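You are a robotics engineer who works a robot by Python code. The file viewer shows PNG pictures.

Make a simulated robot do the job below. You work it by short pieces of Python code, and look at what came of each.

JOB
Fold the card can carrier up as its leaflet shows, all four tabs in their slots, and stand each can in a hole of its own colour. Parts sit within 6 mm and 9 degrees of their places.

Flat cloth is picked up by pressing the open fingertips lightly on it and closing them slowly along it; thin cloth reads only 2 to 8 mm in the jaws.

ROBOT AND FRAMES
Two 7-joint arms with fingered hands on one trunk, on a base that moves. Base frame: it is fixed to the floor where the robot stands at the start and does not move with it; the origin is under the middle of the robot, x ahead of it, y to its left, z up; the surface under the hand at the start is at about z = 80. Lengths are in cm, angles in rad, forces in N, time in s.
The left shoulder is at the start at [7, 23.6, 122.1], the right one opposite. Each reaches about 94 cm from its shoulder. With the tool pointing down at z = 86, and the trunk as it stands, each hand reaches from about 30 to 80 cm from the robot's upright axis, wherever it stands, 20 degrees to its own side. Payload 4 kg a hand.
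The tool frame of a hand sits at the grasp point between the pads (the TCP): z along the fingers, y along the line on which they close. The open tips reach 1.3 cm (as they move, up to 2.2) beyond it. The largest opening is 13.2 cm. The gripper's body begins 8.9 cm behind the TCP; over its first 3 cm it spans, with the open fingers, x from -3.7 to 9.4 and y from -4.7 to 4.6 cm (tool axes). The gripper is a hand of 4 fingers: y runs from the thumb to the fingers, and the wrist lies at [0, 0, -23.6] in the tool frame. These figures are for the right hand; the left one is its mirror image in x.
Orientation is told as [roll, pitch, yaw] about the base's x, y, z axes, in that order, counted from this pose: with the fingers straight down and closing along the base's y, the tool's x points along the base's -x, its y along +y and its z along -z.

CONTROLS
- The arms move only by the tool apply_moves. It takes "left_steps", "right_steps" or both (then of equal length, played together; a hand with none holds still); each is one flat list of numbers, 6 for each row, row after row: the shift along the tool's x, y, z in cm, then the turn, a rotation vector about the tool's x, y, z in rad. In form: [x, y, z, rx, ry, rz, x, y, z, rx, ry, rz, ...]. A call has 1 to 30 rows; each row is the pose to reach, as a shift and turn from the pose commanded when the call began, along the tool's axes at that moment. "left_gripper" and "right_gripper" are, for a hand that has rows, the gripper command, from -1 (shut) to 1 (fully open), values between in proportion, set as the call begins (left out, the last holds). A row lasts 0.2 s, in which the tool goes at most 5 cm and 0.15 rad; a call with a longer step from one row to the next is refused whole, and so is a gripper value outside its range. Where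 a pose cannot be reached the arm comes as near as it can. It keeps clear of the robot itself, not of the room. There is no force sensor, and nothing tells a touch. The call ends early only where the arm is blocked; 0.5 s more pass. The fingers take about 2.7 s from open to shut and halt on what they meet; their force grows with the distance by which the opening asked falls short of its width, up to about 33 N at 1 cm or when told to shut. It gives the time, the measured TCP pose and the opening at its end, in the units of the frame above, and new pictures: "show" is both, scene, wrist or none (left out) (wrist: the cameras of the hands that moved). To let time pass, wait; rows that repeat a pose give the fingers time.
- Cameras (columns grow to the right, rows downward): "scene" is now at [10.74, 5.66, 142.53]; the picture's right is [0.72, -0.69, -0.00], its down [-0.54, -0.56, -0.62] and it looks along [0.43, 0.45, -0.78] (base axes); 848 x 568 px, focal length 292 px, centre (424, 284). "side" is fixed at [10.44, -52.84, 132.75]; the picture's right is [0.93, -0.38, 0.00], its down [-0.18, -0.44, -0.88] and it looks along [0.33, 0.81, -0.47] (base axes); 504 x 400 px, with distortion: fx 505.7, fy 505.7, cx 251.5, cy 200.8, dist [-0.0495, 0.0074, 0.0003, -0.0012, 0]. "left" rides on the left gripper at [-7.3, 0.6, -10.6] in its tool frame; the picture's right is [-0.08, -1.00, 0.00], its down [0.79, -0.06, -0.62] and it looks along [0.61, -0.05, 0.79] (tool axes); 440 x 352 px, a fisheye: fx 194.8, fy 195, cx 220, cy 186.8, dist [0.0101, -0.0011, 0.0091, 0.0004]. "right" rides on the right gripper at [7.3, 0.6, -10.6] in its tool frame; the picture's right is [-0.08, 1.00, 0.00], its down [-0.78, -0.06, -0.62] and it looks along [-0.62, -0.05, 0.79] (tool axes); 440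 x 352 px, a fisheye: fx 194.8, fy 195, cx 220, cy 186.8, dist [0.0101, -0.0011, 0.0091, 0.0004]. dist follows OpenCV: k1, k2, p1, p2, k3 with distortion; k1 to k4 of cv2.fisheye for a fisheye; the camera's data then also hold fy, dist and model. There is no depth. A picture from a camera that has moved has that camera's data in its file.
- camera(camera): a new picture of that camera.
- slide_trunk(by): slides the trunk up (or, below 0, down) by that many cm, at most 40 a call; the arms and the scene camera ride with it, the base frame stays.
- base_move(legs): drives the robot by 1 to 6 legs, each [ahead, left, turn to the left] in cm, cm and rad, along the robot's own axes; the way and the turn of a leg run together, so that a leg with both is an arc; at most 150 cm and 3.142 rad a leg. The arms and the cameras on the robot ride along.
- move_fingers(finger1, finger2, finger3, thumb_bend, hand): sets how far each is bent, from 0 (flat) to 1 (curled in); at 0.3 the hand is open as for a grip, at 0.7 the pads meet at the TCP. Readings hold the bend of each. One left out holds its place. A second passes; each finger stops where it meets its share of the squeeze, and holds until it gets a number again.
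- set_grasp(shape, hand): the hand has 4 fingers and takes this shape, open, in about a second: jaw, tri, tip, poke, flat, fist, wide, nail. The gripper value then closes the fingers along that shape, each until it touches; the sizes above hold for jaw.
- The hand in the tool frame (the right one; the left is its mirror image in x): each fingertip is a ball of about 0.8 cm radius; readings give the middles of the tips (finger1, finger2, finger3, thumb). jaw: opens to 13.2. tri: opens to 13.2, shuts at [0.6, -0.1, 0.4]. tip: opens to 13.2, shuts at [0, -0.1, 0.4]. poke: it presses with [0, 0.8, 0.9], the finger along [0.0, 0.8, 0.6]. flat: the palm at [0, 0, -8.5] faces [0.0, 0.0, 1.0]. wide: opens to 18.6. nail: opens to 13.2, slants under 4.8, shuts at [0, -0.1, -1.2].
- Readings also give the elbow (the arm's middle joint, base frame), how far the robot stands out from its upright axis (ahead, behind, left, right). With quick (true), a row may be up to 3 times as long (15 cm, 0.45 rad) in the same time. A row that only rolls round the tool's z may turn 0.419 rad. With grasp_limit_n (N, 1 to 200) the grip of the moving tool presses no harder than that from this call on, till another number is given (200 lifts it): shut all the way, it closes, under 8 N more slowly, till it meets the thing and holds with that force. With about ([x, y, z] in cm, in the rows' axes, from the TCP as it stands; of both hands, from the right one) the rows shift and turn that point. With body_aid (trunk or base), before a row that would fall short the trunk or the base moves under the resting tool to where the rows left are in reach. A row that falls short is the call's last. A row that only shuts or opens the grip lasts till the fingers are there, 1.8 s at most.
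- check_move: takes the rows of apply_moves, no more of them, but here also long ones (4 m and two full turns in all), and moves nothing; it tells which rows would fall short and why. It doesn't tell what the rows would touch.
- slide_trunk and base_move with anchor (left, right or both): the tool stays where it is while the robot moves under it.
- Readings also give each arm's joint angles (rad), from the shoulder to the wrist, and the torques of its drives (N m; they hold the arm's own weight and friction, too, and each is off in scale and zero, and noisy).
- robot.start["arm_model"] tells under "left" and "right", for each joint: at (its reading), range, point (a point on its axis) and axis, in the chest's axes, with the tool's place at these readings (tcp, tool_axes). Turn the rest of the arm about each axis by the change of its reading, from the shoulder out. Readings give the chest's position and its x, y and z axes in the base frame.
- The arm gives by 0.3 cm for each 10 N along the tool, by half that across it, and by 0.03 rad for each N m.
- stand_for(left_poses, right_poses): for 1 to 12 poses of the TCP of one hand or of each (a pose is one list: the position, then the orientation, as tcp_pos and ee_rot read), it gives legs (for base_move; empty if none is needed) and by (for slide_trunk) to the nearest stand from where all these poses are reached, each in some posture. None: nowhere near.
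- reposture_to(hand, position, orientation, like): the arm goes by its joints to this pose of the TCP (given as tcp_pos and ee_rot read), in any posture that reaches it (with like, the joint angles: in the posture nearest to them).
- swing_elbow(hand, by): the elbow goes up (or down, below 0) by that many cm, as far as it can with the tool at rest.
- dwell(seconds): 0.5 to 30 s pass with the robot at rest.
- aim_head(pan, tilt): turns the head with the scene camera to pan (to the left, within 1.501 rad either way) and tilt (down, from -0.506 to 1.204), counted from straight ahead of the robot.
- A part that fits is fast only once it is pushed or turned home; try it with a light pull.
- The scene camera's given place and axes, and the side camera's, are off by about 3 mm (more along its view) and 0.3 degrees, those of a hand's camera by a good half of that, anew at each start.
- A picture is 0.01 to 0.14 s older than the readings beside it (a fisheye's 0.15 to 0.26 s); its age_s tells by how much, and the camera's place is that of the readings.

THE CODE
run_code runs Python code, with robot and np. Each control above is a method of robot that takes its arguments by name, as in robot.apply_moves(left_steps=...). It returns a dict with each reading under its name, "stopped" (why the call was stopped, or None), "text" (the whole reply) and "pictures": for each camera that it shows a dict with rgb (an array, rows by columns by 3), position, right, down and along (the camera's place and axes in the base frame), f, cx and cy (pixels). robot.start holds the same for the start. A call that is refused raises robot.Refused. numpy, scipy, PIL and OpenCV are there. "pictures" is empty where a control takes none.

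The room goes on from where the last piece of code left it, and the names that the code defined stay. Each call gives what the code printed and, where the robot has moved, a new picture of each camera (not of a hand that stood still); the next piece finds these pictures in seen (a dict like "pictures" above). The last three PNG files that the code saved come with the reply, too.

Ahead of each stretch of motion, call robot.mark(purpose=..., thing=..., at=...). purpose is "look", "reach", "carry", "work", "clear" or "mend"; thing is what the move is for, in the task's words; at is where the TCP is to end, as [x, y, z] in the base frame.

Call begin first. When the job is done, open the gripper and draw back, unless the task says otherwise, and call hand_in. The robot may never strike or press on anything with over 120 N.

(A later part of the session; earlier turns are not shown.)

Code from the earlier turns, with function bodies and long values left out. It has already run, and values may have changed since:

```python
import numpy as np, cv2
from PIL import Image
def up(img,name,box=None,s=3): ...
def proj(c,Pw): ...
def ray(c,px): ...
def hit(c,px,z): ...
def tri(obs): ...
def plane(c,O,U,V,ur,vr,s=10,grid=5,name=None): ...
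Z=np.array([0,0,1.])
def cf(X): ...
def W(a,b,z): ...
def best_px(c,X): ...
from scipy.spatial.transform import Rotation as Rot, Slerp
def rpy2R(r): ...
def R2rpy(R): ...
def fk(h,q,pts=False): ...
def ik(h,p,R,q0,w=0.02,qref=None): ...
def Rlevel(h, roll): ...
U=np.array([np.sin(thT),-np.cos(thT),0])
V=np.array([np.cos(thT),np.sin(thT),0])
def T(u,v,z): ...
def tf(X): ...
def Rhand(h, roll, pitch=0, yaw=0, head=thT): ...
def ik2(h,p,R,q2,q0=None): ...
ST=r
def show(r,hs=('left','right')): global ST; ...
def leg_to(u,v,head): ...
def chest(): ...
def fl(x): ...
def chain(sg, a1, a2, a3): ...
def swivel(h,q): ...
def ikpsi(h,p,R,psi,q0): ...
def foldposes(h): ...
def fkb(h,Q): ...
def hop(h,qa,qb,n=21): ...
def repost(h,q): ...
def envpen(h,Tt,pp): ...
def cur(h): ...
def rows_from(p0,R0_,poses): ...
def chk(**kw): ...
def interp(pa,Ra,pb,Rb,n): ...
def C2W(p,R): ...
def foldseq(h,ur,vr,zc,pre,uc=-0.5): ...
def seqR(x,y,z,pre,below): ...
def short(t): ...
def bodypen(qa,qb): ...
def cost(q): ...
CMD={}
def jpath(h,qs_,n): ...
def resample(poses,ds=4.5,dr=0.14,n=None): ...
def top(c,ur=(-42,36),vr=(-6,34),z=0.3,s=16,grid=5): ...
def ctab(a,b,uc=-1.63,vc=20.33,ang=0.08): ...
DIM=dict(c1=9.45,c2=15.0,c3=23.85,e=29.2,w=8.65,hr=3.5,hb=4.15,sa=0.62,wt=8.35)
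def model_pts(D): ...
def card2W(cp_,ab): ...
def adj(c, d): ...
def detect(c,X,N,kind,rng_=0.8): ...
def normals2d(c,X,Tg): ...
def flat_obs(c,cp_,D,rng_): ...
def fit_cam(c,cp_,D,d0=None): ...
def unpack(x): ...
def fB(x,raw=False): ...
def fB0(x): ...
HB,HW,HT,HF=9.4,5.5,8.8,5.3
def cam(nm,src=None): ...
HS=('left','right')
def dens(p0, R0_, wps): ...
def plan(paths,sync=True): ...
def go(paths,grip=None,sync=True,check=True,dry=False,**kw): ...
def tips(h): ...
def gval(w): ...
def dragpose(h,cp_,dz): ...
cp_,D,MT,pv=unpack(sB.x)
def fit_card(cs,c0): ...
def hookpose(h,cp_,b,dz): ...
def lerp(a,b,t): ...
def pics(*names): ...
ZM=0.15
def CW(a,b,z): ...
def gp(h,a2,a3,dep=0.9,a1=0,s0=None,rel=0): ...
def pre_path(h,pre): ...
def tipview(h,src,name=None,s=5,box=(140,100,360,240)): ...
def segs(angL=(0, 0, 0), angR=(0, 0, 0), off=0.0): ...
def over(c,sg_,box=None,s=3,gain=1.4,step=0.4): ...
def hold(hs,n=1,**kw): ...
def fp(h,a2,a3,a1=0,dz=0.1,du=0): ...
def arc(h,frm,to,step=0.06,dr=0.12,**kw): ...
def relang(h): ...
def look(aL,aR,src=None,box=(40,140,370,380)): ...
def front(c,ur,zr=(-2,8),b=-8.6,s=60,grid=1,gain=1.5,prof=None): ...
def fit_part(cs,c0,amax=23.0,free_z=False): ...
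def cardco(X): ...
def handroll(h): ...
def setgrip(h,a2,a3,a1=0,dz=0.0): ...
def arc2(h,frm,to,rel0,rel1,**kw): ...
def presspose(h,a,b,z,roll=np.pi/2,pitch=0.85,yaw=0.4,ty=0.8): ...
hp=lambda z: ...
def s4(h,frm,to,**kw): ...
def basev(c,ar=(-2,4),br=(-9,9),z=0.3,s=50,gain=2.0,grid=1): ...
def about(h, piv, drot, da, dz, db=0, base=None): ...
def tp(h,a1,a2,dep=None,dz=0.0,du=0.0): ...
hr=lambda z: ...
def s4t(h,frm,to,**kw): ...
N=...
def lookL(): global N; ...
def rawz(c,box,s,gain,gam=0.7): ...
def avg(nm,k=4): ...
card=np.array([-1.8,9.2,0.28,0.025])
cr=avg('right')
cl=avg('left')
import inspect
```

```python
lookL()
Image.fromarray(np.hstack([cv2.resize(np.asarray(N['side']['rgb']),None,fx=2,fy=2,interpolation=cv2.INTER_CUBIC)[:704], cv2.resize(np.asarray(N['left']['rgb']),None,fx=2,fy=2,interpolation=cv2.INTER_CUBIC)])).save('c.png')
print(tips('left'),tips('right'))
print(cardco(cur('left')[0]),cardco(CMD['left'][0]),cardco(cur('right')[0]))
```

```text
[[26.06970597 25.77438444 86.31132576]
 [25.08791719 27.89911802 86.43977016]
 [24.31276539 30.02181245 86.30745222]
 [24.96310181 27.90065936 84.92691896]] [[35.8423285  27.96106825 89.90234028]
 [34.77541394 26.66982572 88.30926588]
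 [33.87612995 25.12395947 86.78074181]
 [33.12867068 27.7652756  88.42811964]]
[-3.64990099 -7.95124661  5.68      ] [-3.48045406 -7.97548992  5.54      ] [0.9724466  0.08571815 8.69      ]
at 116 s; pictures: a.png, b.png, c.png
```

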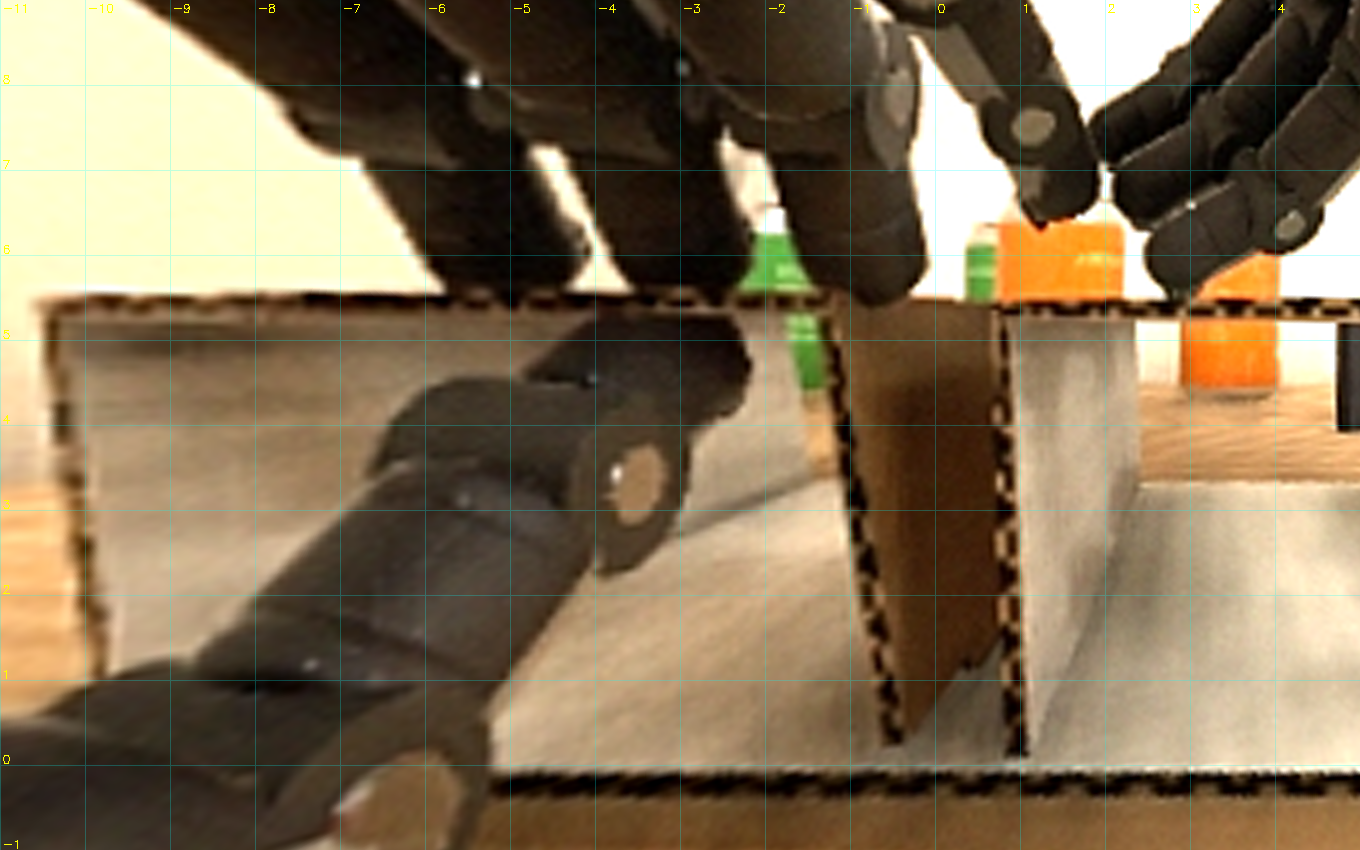

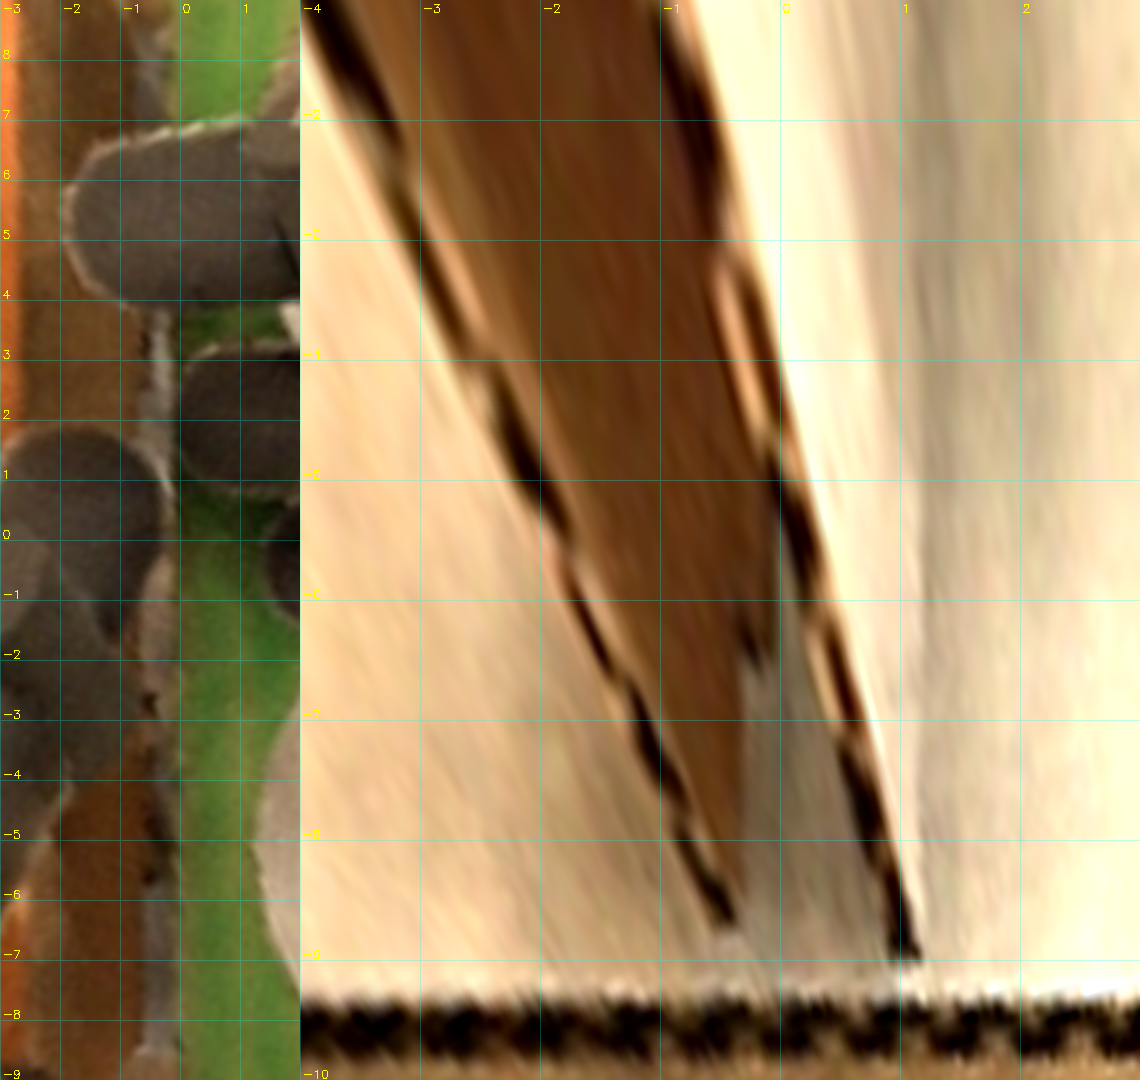

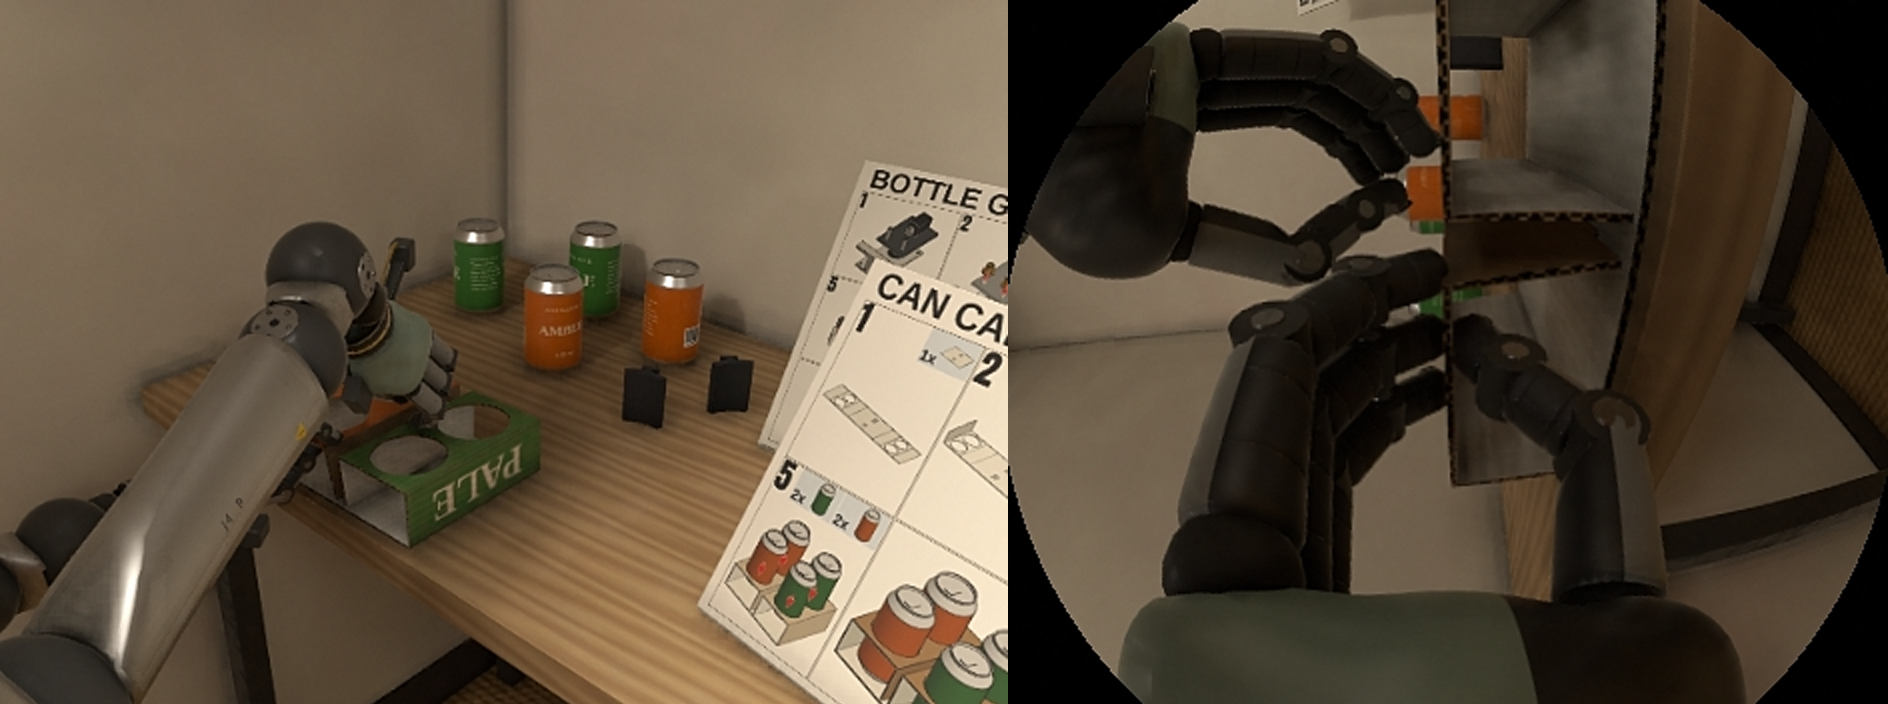

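```python
b0=CMD['left']
robot.mark(purpose='work',thing='orange side of the carrier, square it over its tabs',at=list(about('left',(0,0),0,1.2,-0.1,base=b0)[0]))
p1,R1=about('left',(0,0),0,0.7,-0.05,base=b0); p2,R2=about('left',(0,0),0,1.2,-0.1,base=b0)
go({'left':[(p1,R1,0.35),(p2,R2,0.3)]},sync=False)
lookL()
```

```text
t 116.9 stopped None base [-28.67, -7.85, 0.399] [  6.4  -61.89] chest z 122.14
left tcp [-4.36  1.08  5.55] rot [1.567, 0.106, -1.161] w 0.0 q [-0.099, 0.045, -0.473, 1.726, 0.485, -0.04, -0.133] elb [-17.2  -55.3    7.28] tq [6.66, -3.9, -1.82, 8.08, -2.2, 0.63, -0.11]
   left rows 4 err [-0.48 -0.09  0.11] [-0.002 -0.001  0.009]
at 117 s; pictures: scene, left, side, a.png, b.png
```

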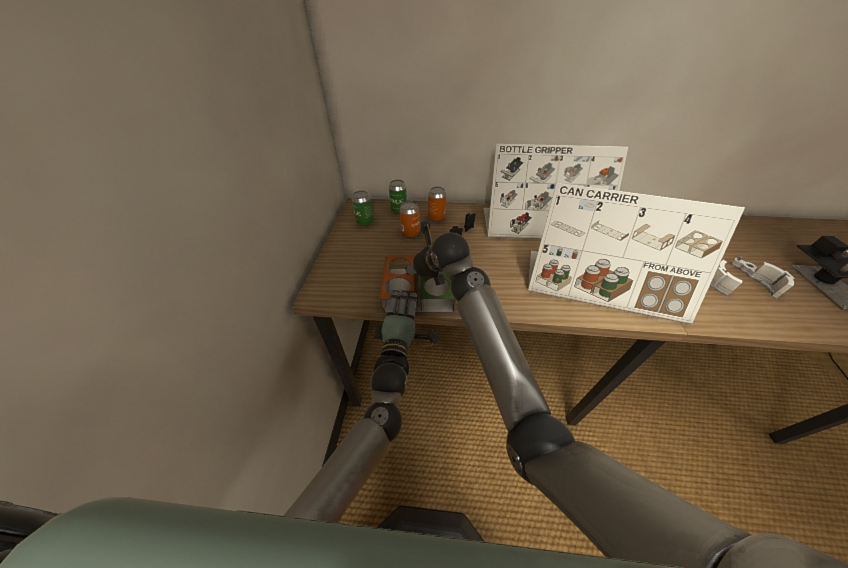

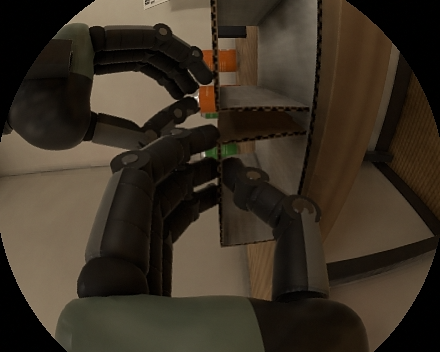

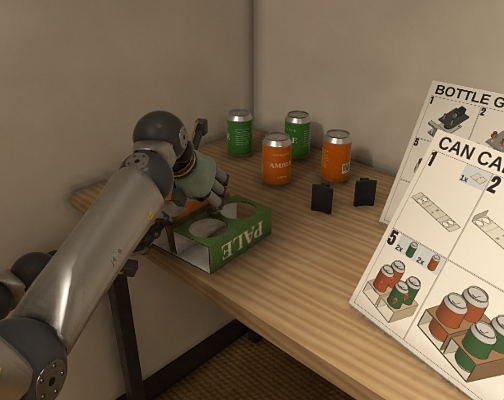

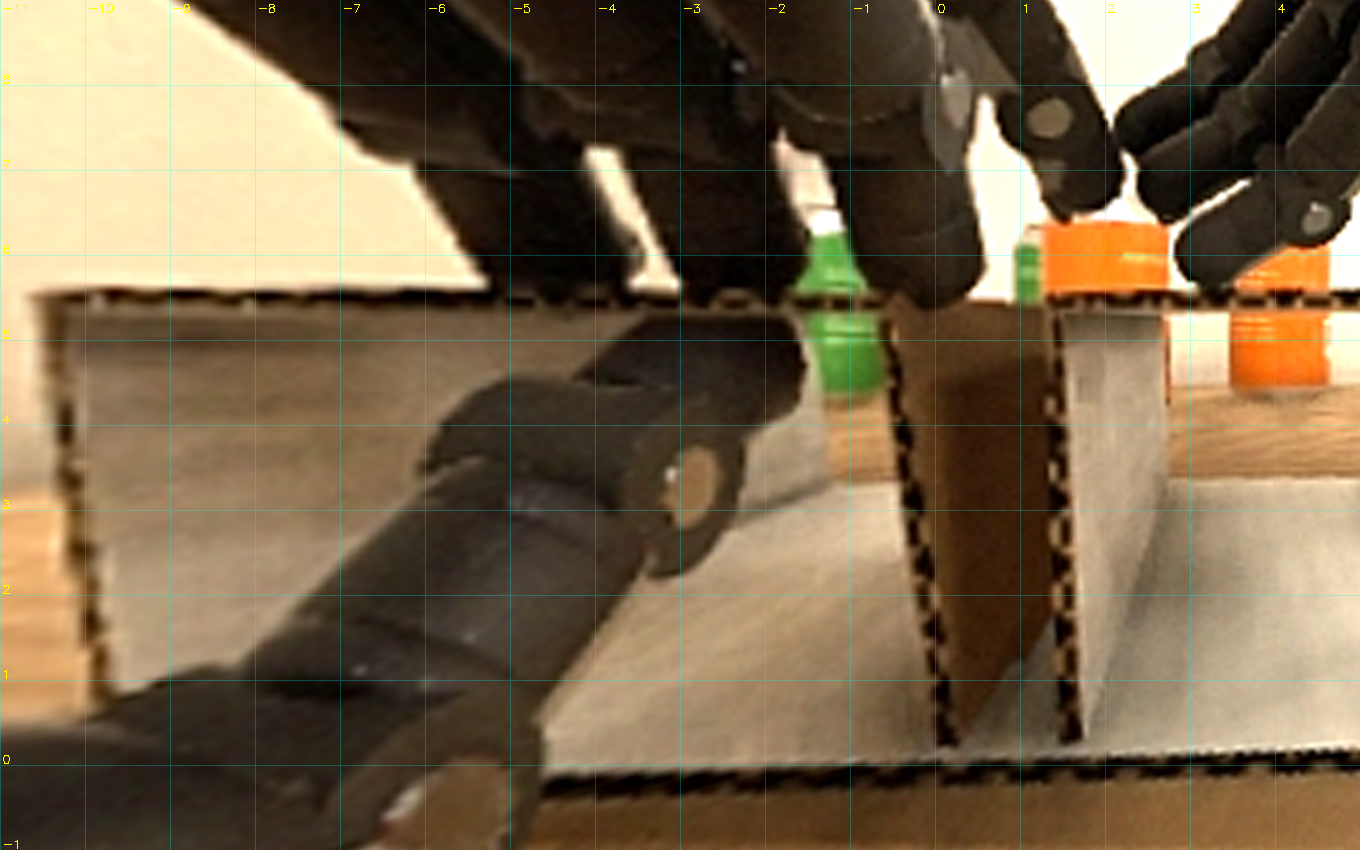

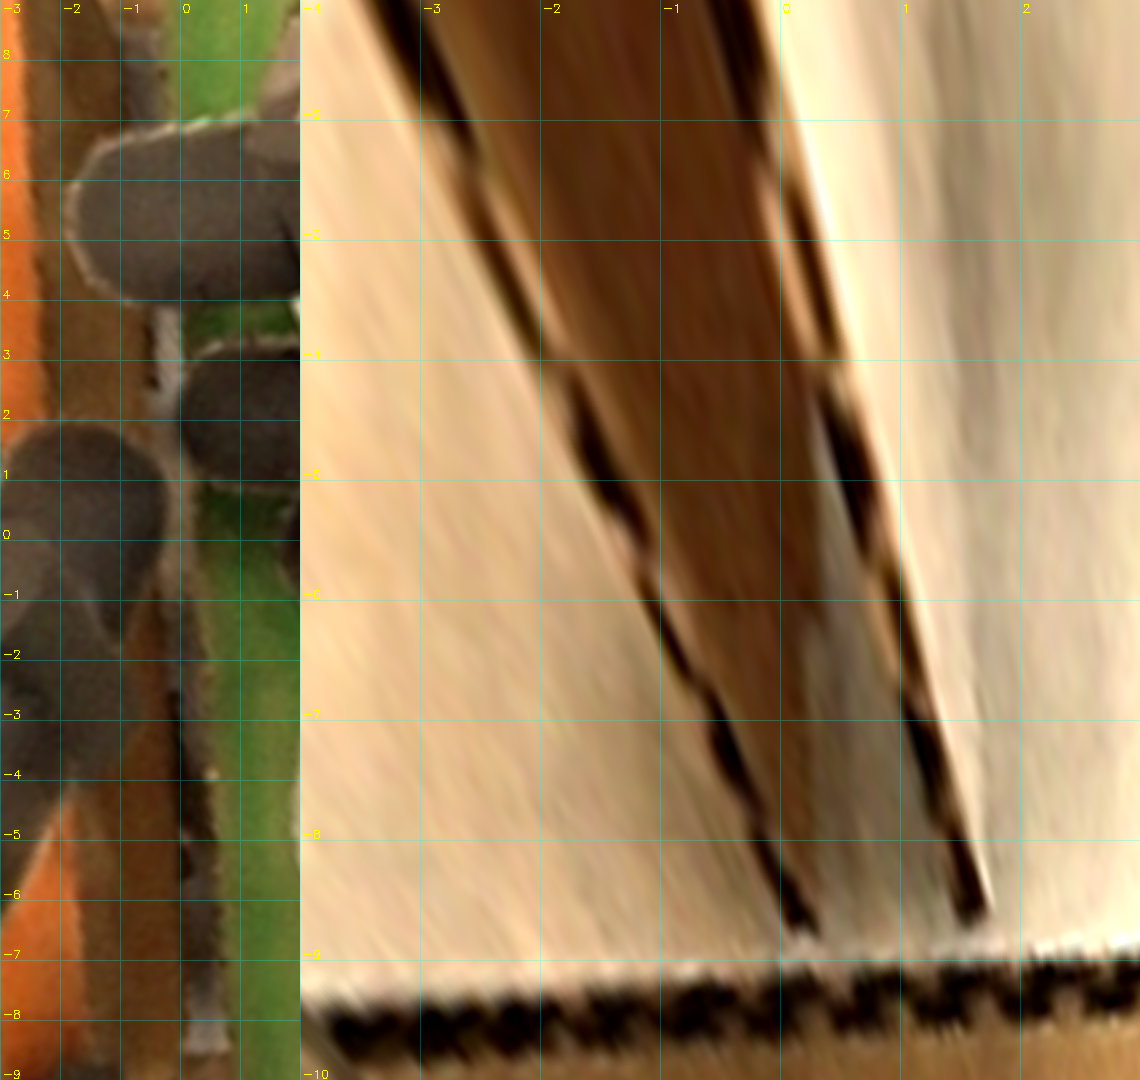

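```python
b0=CMD['left']; r0=CMD['right']
robot.mark(purpose='work',thing='hold the carrier down and square the orange side',at=list(about('left',(0,0),0,0.6,-0.05,base=b0)[0]))
go({'right':[(r0[0]-0.55*Z,r0[1],0.3)]},sync=False)
p1,R1=about('left',(0,0),0,0.6,-0.05,db=0.05,base=b0)
go({'left':[(p1,R1,0.2)]},sync=False)
lookL()
```

```text
t 117.8 stopped None base [-28.66, -7.85, 0.399] [  6.4  -61.88] chest z 122.15
right tcp [-0.74  9.46  8.59] rot [0.022, 0.737, -2.228] w 0.47 q [0.539, -0.206, -0.374, 1.414, -0.176, -1.244, 1.686] elb [ 21.94 -35.16  14.87] tq [6.78, -7.36, -3.1, 0.28, -0.89, -1.5, 0.26]
   right rows 2 err [0.26 0.24 0.8 ] [ 0.014 -0.007 -0.003]
t 119.1 stopped None base [-28.67, -7.85, 0.399] [  6.4  -61.89] chest z 122.14
left tcp [-3.97  1.15  5.53] rot [1.572, 0.105, -1.159] w 0.0 q [-0.094, 0.035, -0.478, 1.714, 0.49, -0.031, -0.136] elb [-16.69 -55.46   7.38] tq [7.24, -5.43, -4.33, 6.28, -3.84, 0.03, -0.2]
   left rows 4 err [-0.69 -0.08  0.14] [ 0.003 -0.002  0.011]
at 119 s; pictures: scene, side, a.png, b.png
```

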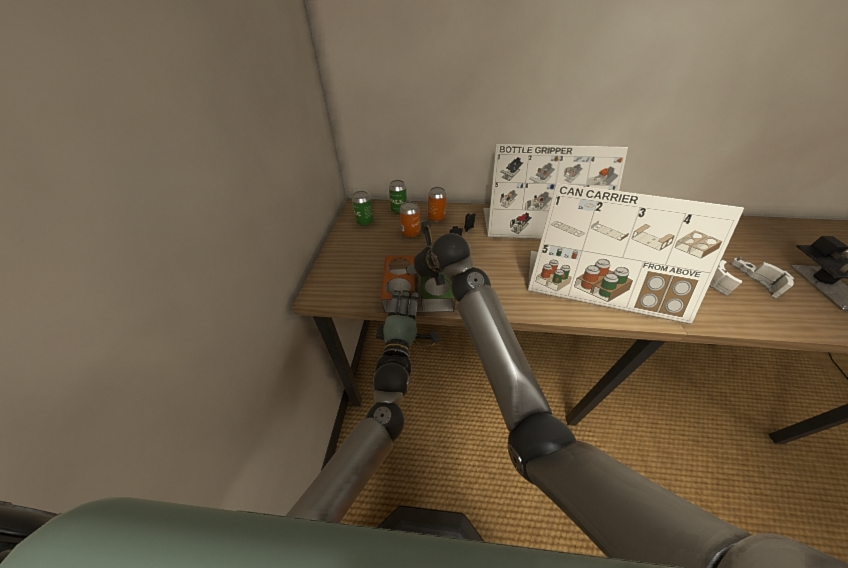

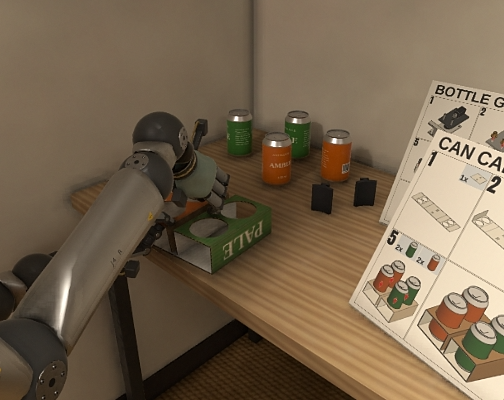

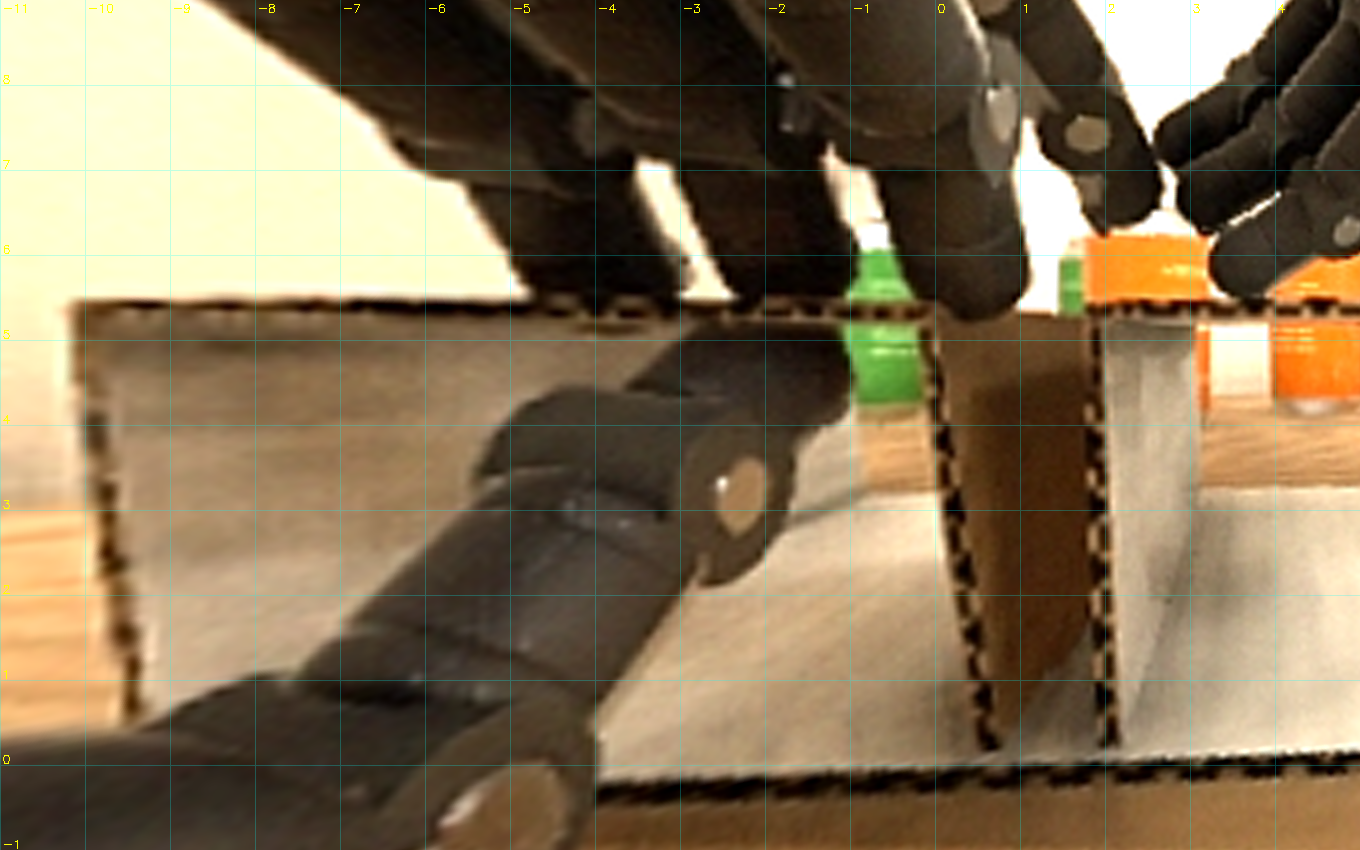

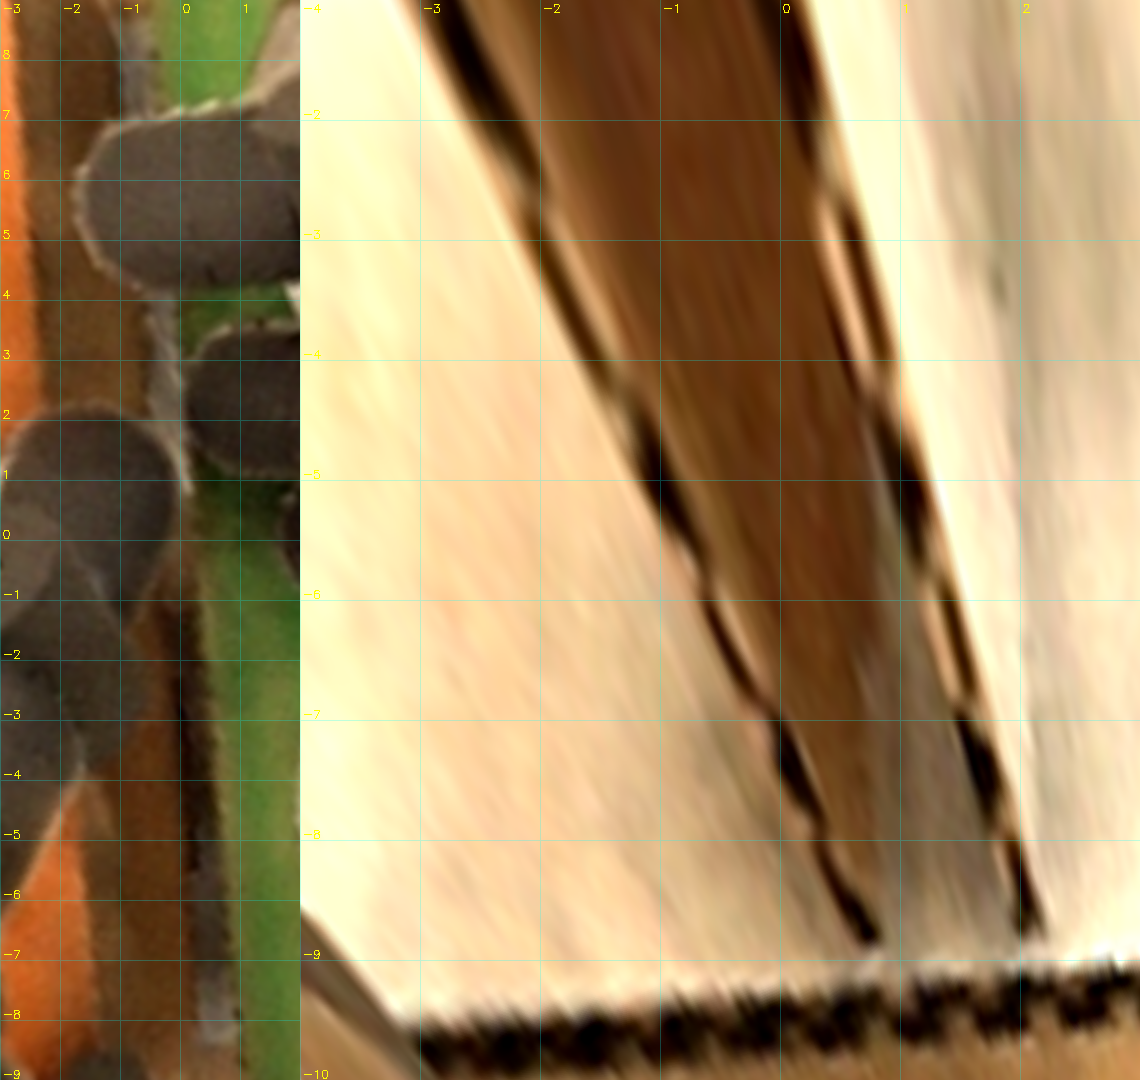

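```python
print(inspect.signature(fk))
def jac(h,q):
    q=np.array(q,float); o=fk(h,q); p0,R0=o[0],o[1]; J=np.zeros((6,7))
    for i in range(7):
        d=q.copy(); d[i]+=1e-4; o=fk(h,d); J[:3,i]=(o[0]-p0)/1e-4/100; J[3:,i]=Rot.from_matrix(o[1]@R0.T).as_rotvec()/1e-4
    return J
try:
    J=jac('left',ST['left_joint angles'])
    t0=np.array([6.23,-2.43,0.11,7.86,-0.66,0.82,-0.15])
    for t in ([6.66,-3.9,-1.82,8.08,-2.2,0.63,-0.11],[7.24,-5.43,-4.33,6.28,-3.84,0.03,-0.2]):
        d=np.array(t)-t0
        F=np.linalg.lstsq(J[:3].T,d,rcond=None)[0]; print('F only',F@np.c_[U,V,Z],np.round(d-J[:3].T@F,2))
    J=jac('right',ST['right_joint angles']); d=np.array([6.78,-7.36,-3.1,0.28,-0.89,-1.5,0.26])-np.array([12.47,-6.73,-1.03,4.33,-0.05,-0.15,0.05])
    F=np.linalg.lstsq(J[:3].T,d,rcond=None)[0]; print('right dF',F@np.c_[U,V,Z])
except Exception as e: print(e)
print(DIM,HF,HT,ZM)
c=avg('left',6)
im=np.clip(c['rgb']*3.0,0,255).astype(np.uint8)
Image.fromarray(cv2.resize(im[70:170,200:340],None,fx=9,fy=9,interpolation=cv2.INTER_CUBIC)).save('a.png')
c=avg('side',6); im=np.clip(c['rgb']*1.8,0,255).astype(np.uint8)
Image.fromarray(cv2.resize(im[170:290,130:290],None,fx=8,fy=8,interpolation=cv2.INTER_CUBIC)).save('b.png')
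c=avg('right',6); im=np.clip(c['rgb']*2.2,0,255).astype(np.uint8)
Image.fromarray(cv2.resize(im,None,fx=3,fy=3,interpolation=cv2.INTER_CUBIC)).save('c.png')
```

```text
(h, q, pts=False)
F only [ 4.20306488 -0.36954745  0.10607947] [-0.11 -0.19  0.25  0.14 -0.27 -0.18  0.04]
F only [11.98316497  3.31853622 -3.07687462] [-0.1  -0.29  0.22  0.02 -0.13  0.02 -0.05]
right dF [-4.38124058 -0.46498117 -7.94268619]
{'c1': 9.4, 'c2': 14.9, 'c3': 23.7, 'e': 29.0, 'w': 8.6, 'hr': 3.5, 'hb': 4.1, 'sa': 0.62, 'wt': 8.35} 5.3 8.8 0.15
at 119 s; pictures: a.png, b.png, c.png
```

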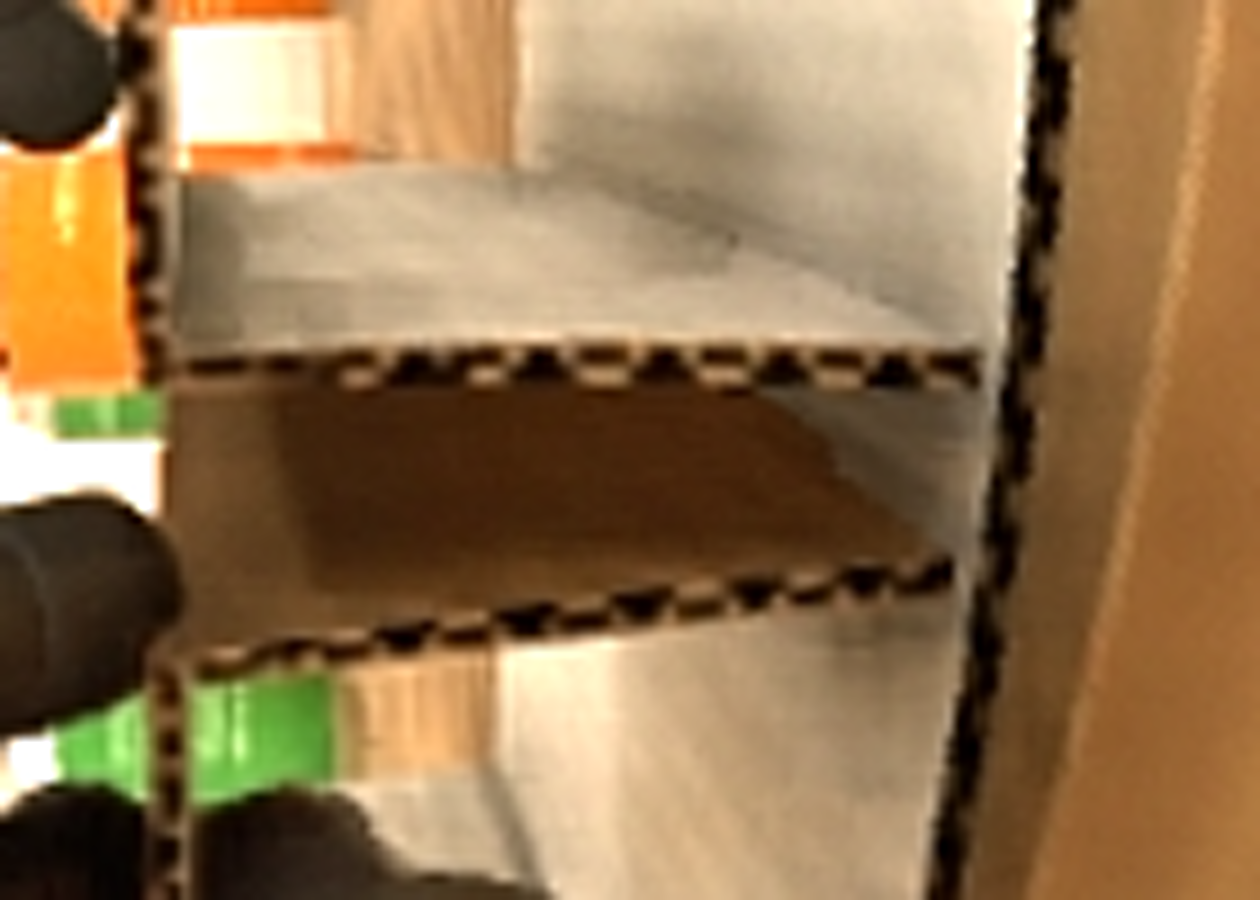

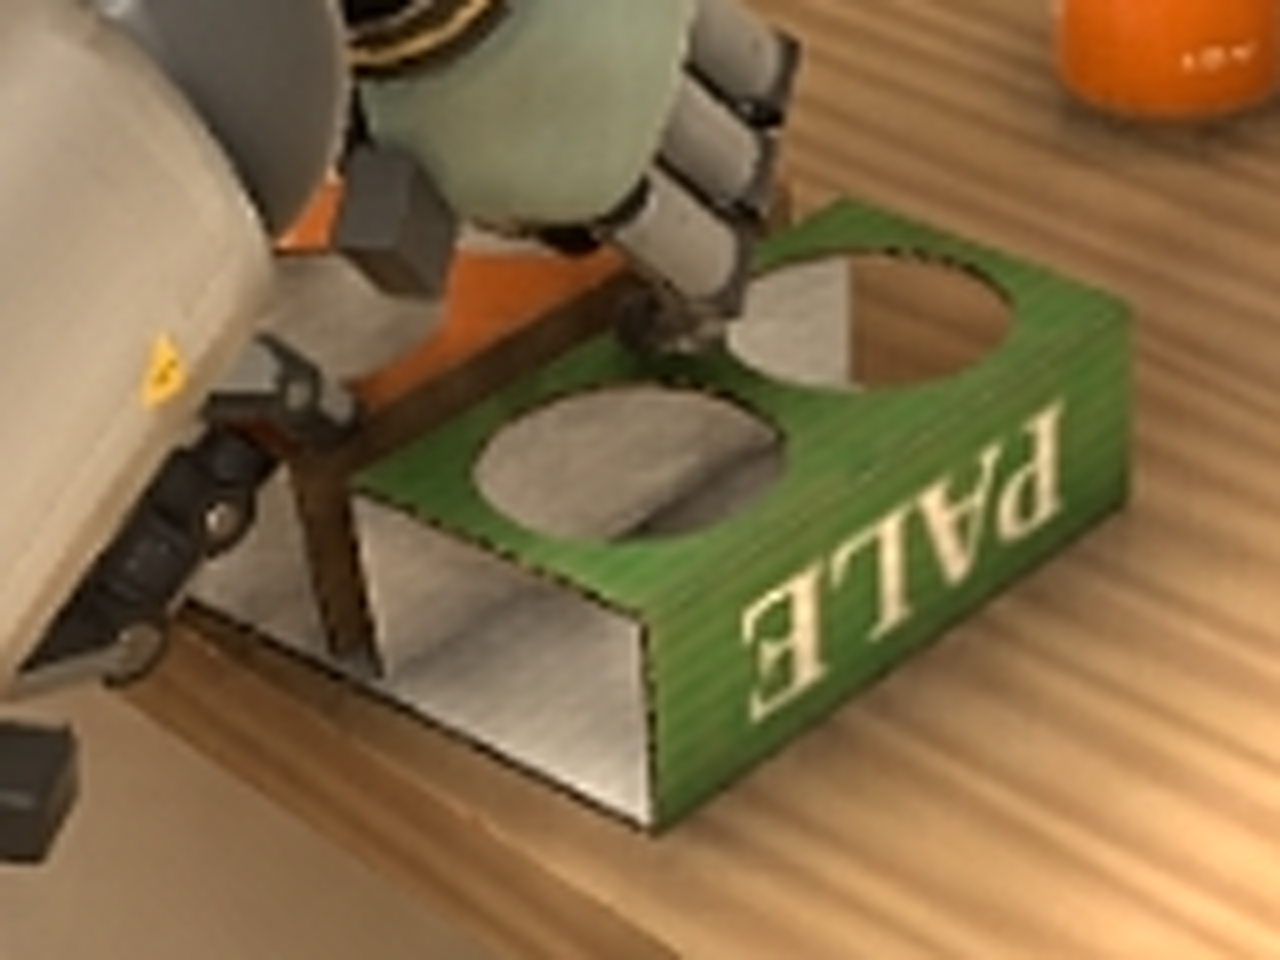

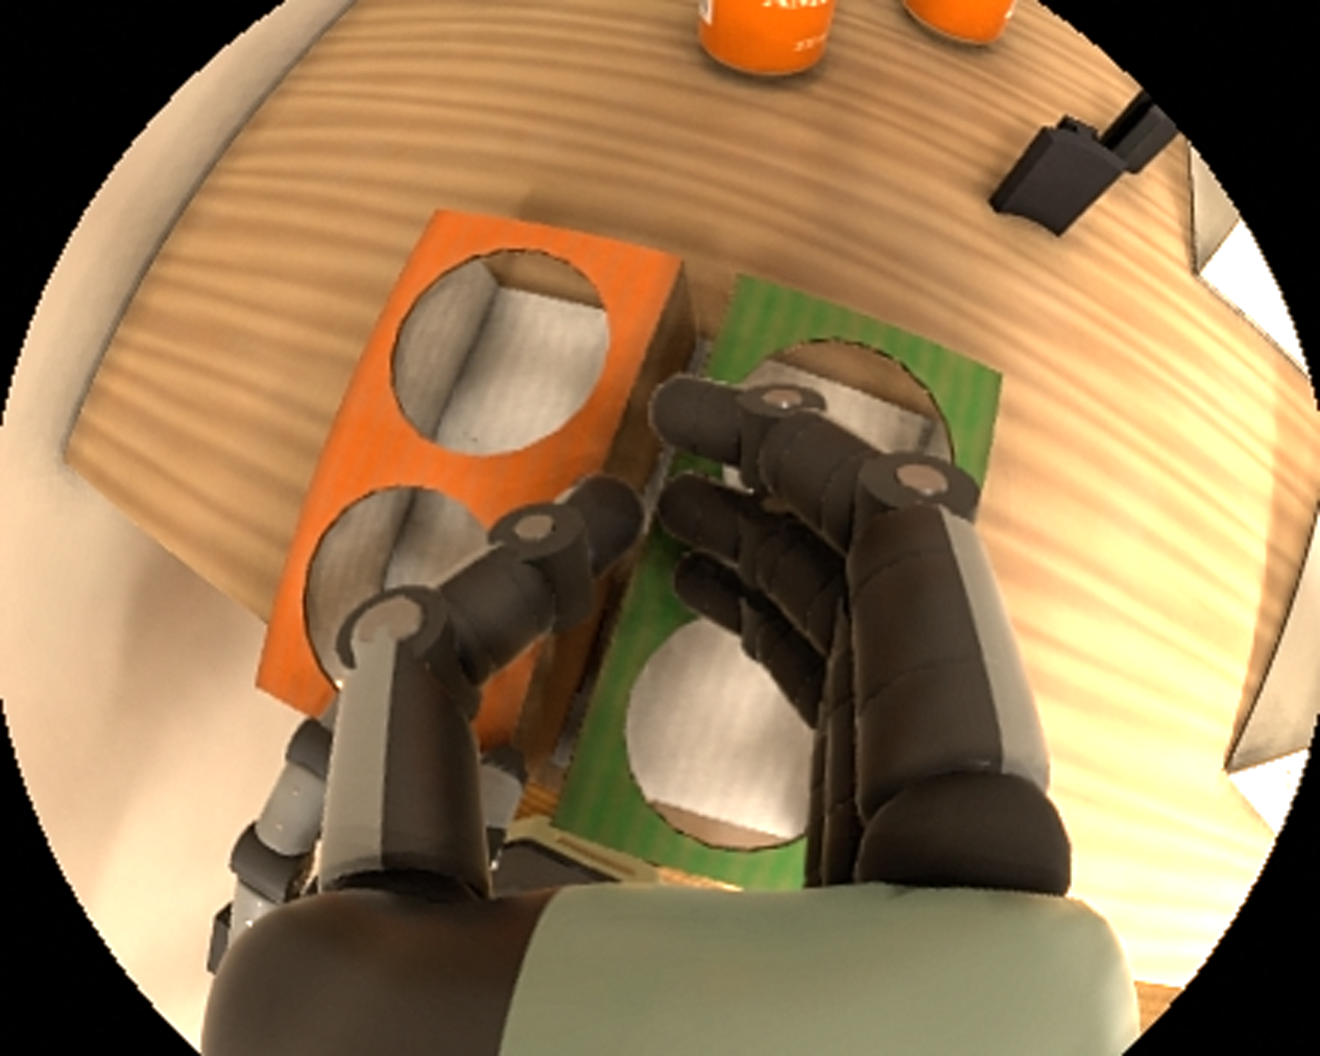

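```python
from scipy.optimize import least_squares
cs=avg('side',4); cr=avg('right',4); cl=avg('left',4)
def sp(x,y,x0,y0,s): return np.array([x0+(x+.5)/s-.5,y0+(y+.5)/s-.5])
obs=[(cs,sp(352,484,130,170,8),('R','i',-1)),(cs,sp(650,615,130,170,8),('R','o',-1)),(cs,sp(1133,305,130,170,8),('R','o',1)),(cs,sp(845,198,130,170,8),('R','i',1)),
 (cs,sp(653,835,130,170,8),('R','b',-1)),(cs,sp(1130,503,130,170,8),('R','b',1)),
 (cr,sp(436,210,0,0,3),('L','o',1)),(cr,sp(683,259,0,0,3),('L','i',1)),(cr,sp(257,685,0,0,3),('L','o',-1)),
 (cr,sp(738,275,0,0,3),('R','i',1)),(cr,sp(1002,373,0,0,3),('R','o',1)),(cr,sp(553,818,0,0,3),('R','i',-1))]
def mp(x,k):
    u,v,yaw,sL,sR,H,wi,wo=x[:8]; sg=1 if k[0]=='R' else -1; sh=sR if sg>0 else sL
    a={'i':sg*wi+sh,'o':sg*wo+sh,'b':sg*wo}[k[1]]; z=0 if k[1]=='b' else H; b=k[2]*8.6
    return T(u+a*np.cos(yaw)-b*np.sin(yaw),v+a*np.sin(yaw)+b*np.cos(yaw),z)
f=lambda x:np.r_[np.concatenate([proj(c,mp(x,k))-px for c,px,k in obs]),(x[7]-9.5)*3,(x[6]-.5)*3]
s=least_squares(f,[-1.5,9.3,.12,-.7,-.1,5.8,.5,9.5]); print(np.round(s.x,3),np.round(s.fun,1))
card0=card.copy(); card=np.array([s.x[0],s.x[1],0.28,s.x[2]])
Image.fromarray(front(cl,(-11,5),(-1,9),s=85,gain=2.8)).save('a.png')
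c2=dict(cr); c2['rgb']=np.clip(cr['rgb']*2,0,255)
Image.fromarray(basev(cr,(-12,12),(-10,10),z=5.75,s=45)).save('b.png')
print(cardco(cur('left')[0]),cardco(tips('left')),cardco(tips('right')))
```

```text
[-1.699  9.444  0.113 -0.635  0.107  5.451  0.517  9.483] [-0.2  0.1  0.3  1.1  0.2  0.3  0.   0.2  0.7 -0.3 -0.4 -0.4  0.2 -0.2
  0.  -0.5  0.1 -0.4  0.  -0.6 -0.5  0.2 -0.4  1.3 -0.1  0.1]
[-3.19426173 -7.98403925  5.53      ] [[-0.77954444 -7.72531083  6.17      ]
 [-3.11359159 -7.54031374  6.29      ]
 [-5.4828613  -7.31105188  5.95      ]
 [-3.28184504 -7.69227023  4.81      ]] [[ 0.99091425  2.08746024  9.95      ]
 [ 1.58869922  0.52991309  8.34      ]
 [ 2.50151589 -0.91250354  6.76      ]
 [-0.18160272 -0.34560448  8.44      ]]
at 119 s; pictures: a.png, b.png
```

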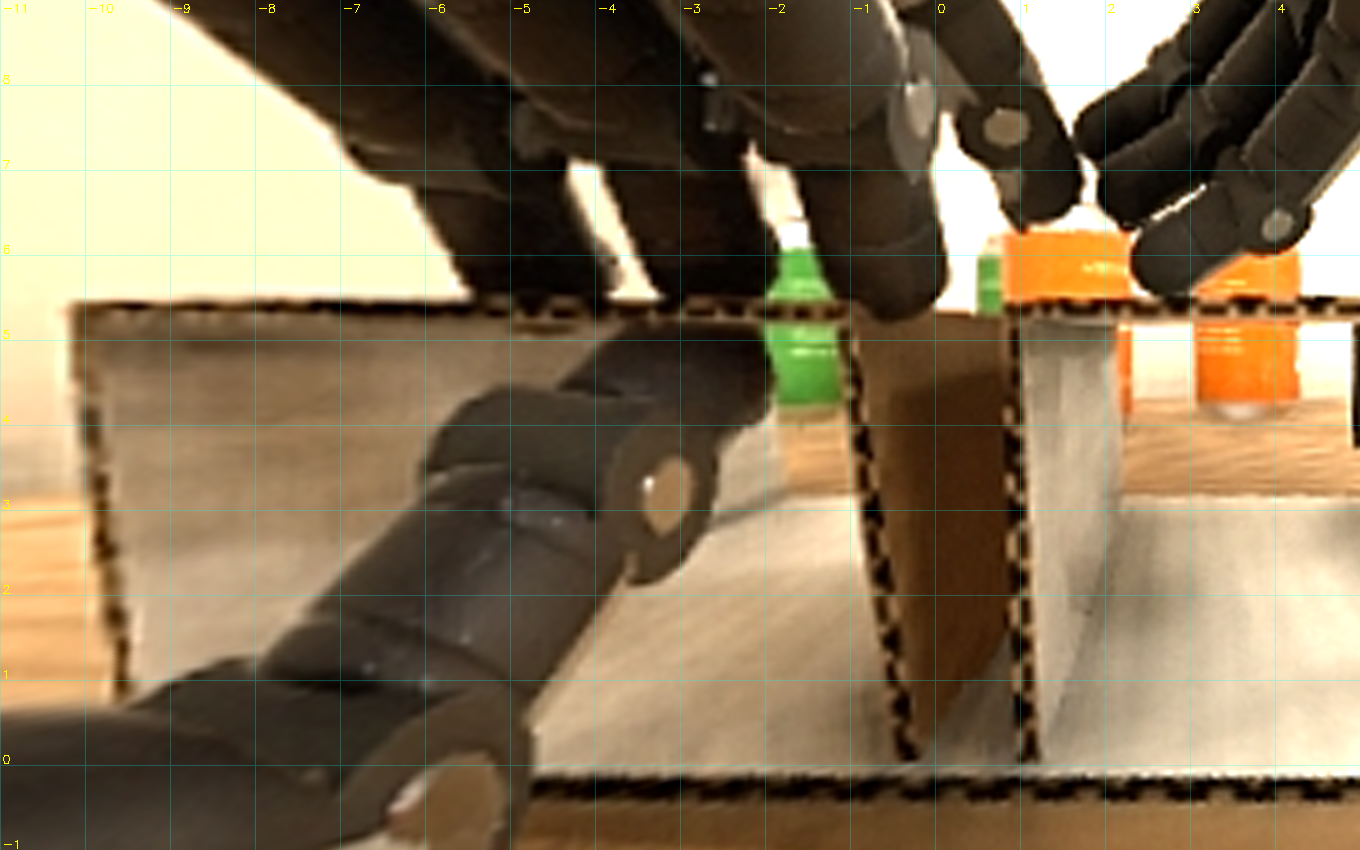

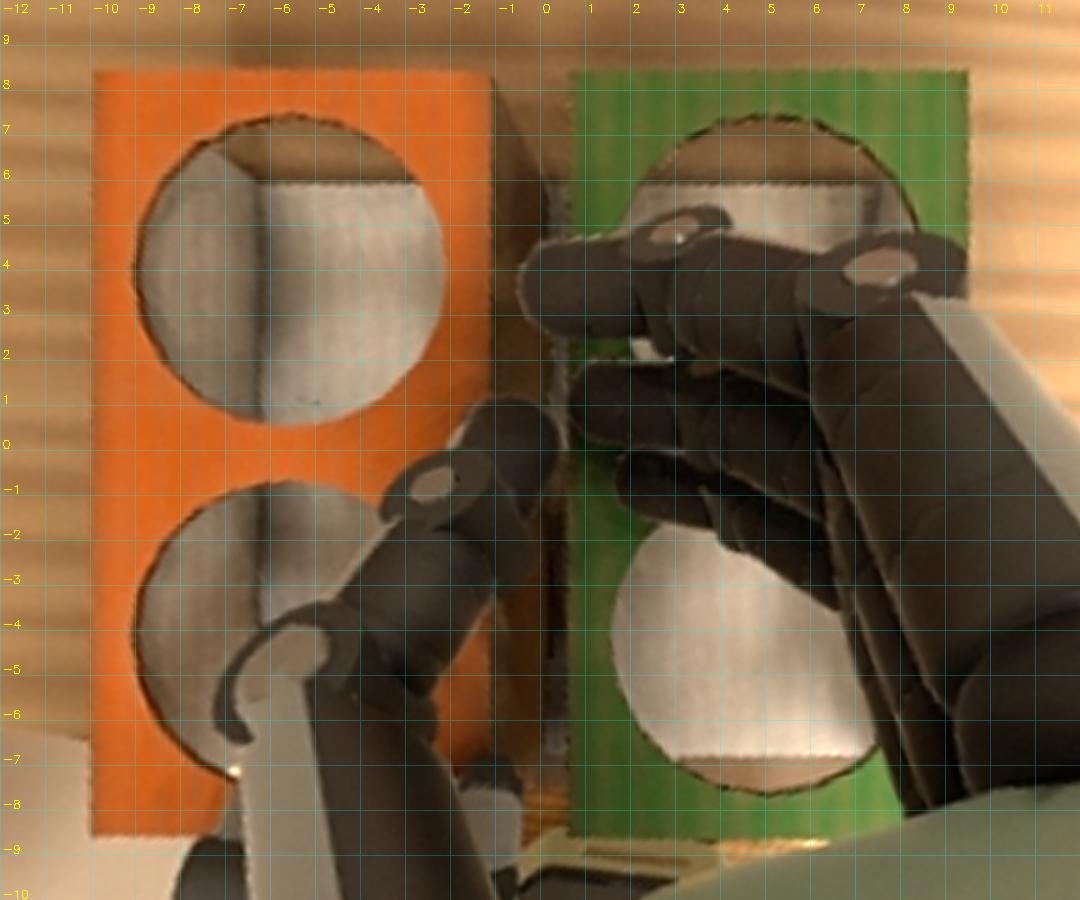

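```python
pm,Rm=cur('left'); R0=CMD['left'][1]; pL0=pm.copy()
robot.mark(purpose='mend',thing='ease the orange tabs out to square the side',at=list(pm+0.4*Z))
go({'left':[(pm+0.1*U,R0,0.3),(pm+0.1*U+0.45*Z,R0,0.25)]},sync=False)
lookL()
J=jac('left',ST['left_joint angles']); d=np.array(ST['left_joint torques'])-t0; print(np.linalg.lstsq(J[:3].T,d,rcond=None)[0]@np.c_[U,V,Z])
```

```text
t 120.4 stopped None base [-28.66, -7.86, 0.399] [  6.41 -61.89] chest z 122.06
left tcp [-4.15  0.98  5.69] rot [1.558, 0.105, -1.164] w 0.0 q [-0.098, 0.054, -0.489, 1.737, 0.499, -0.059, -0.129] elb [-17.44 -55.31   7.26] tq [11.92, -4.22, -0.26, 12.14, -1.5, 2.99, -0.17]
   left rows 4 err [-0.28 -0.17 -0.29] [ 1.325  0.978 -0.988]
[3.42452691 2.74925545 7.78336394]
at 120 s; pictures: scene, side, a.png, b.png
```

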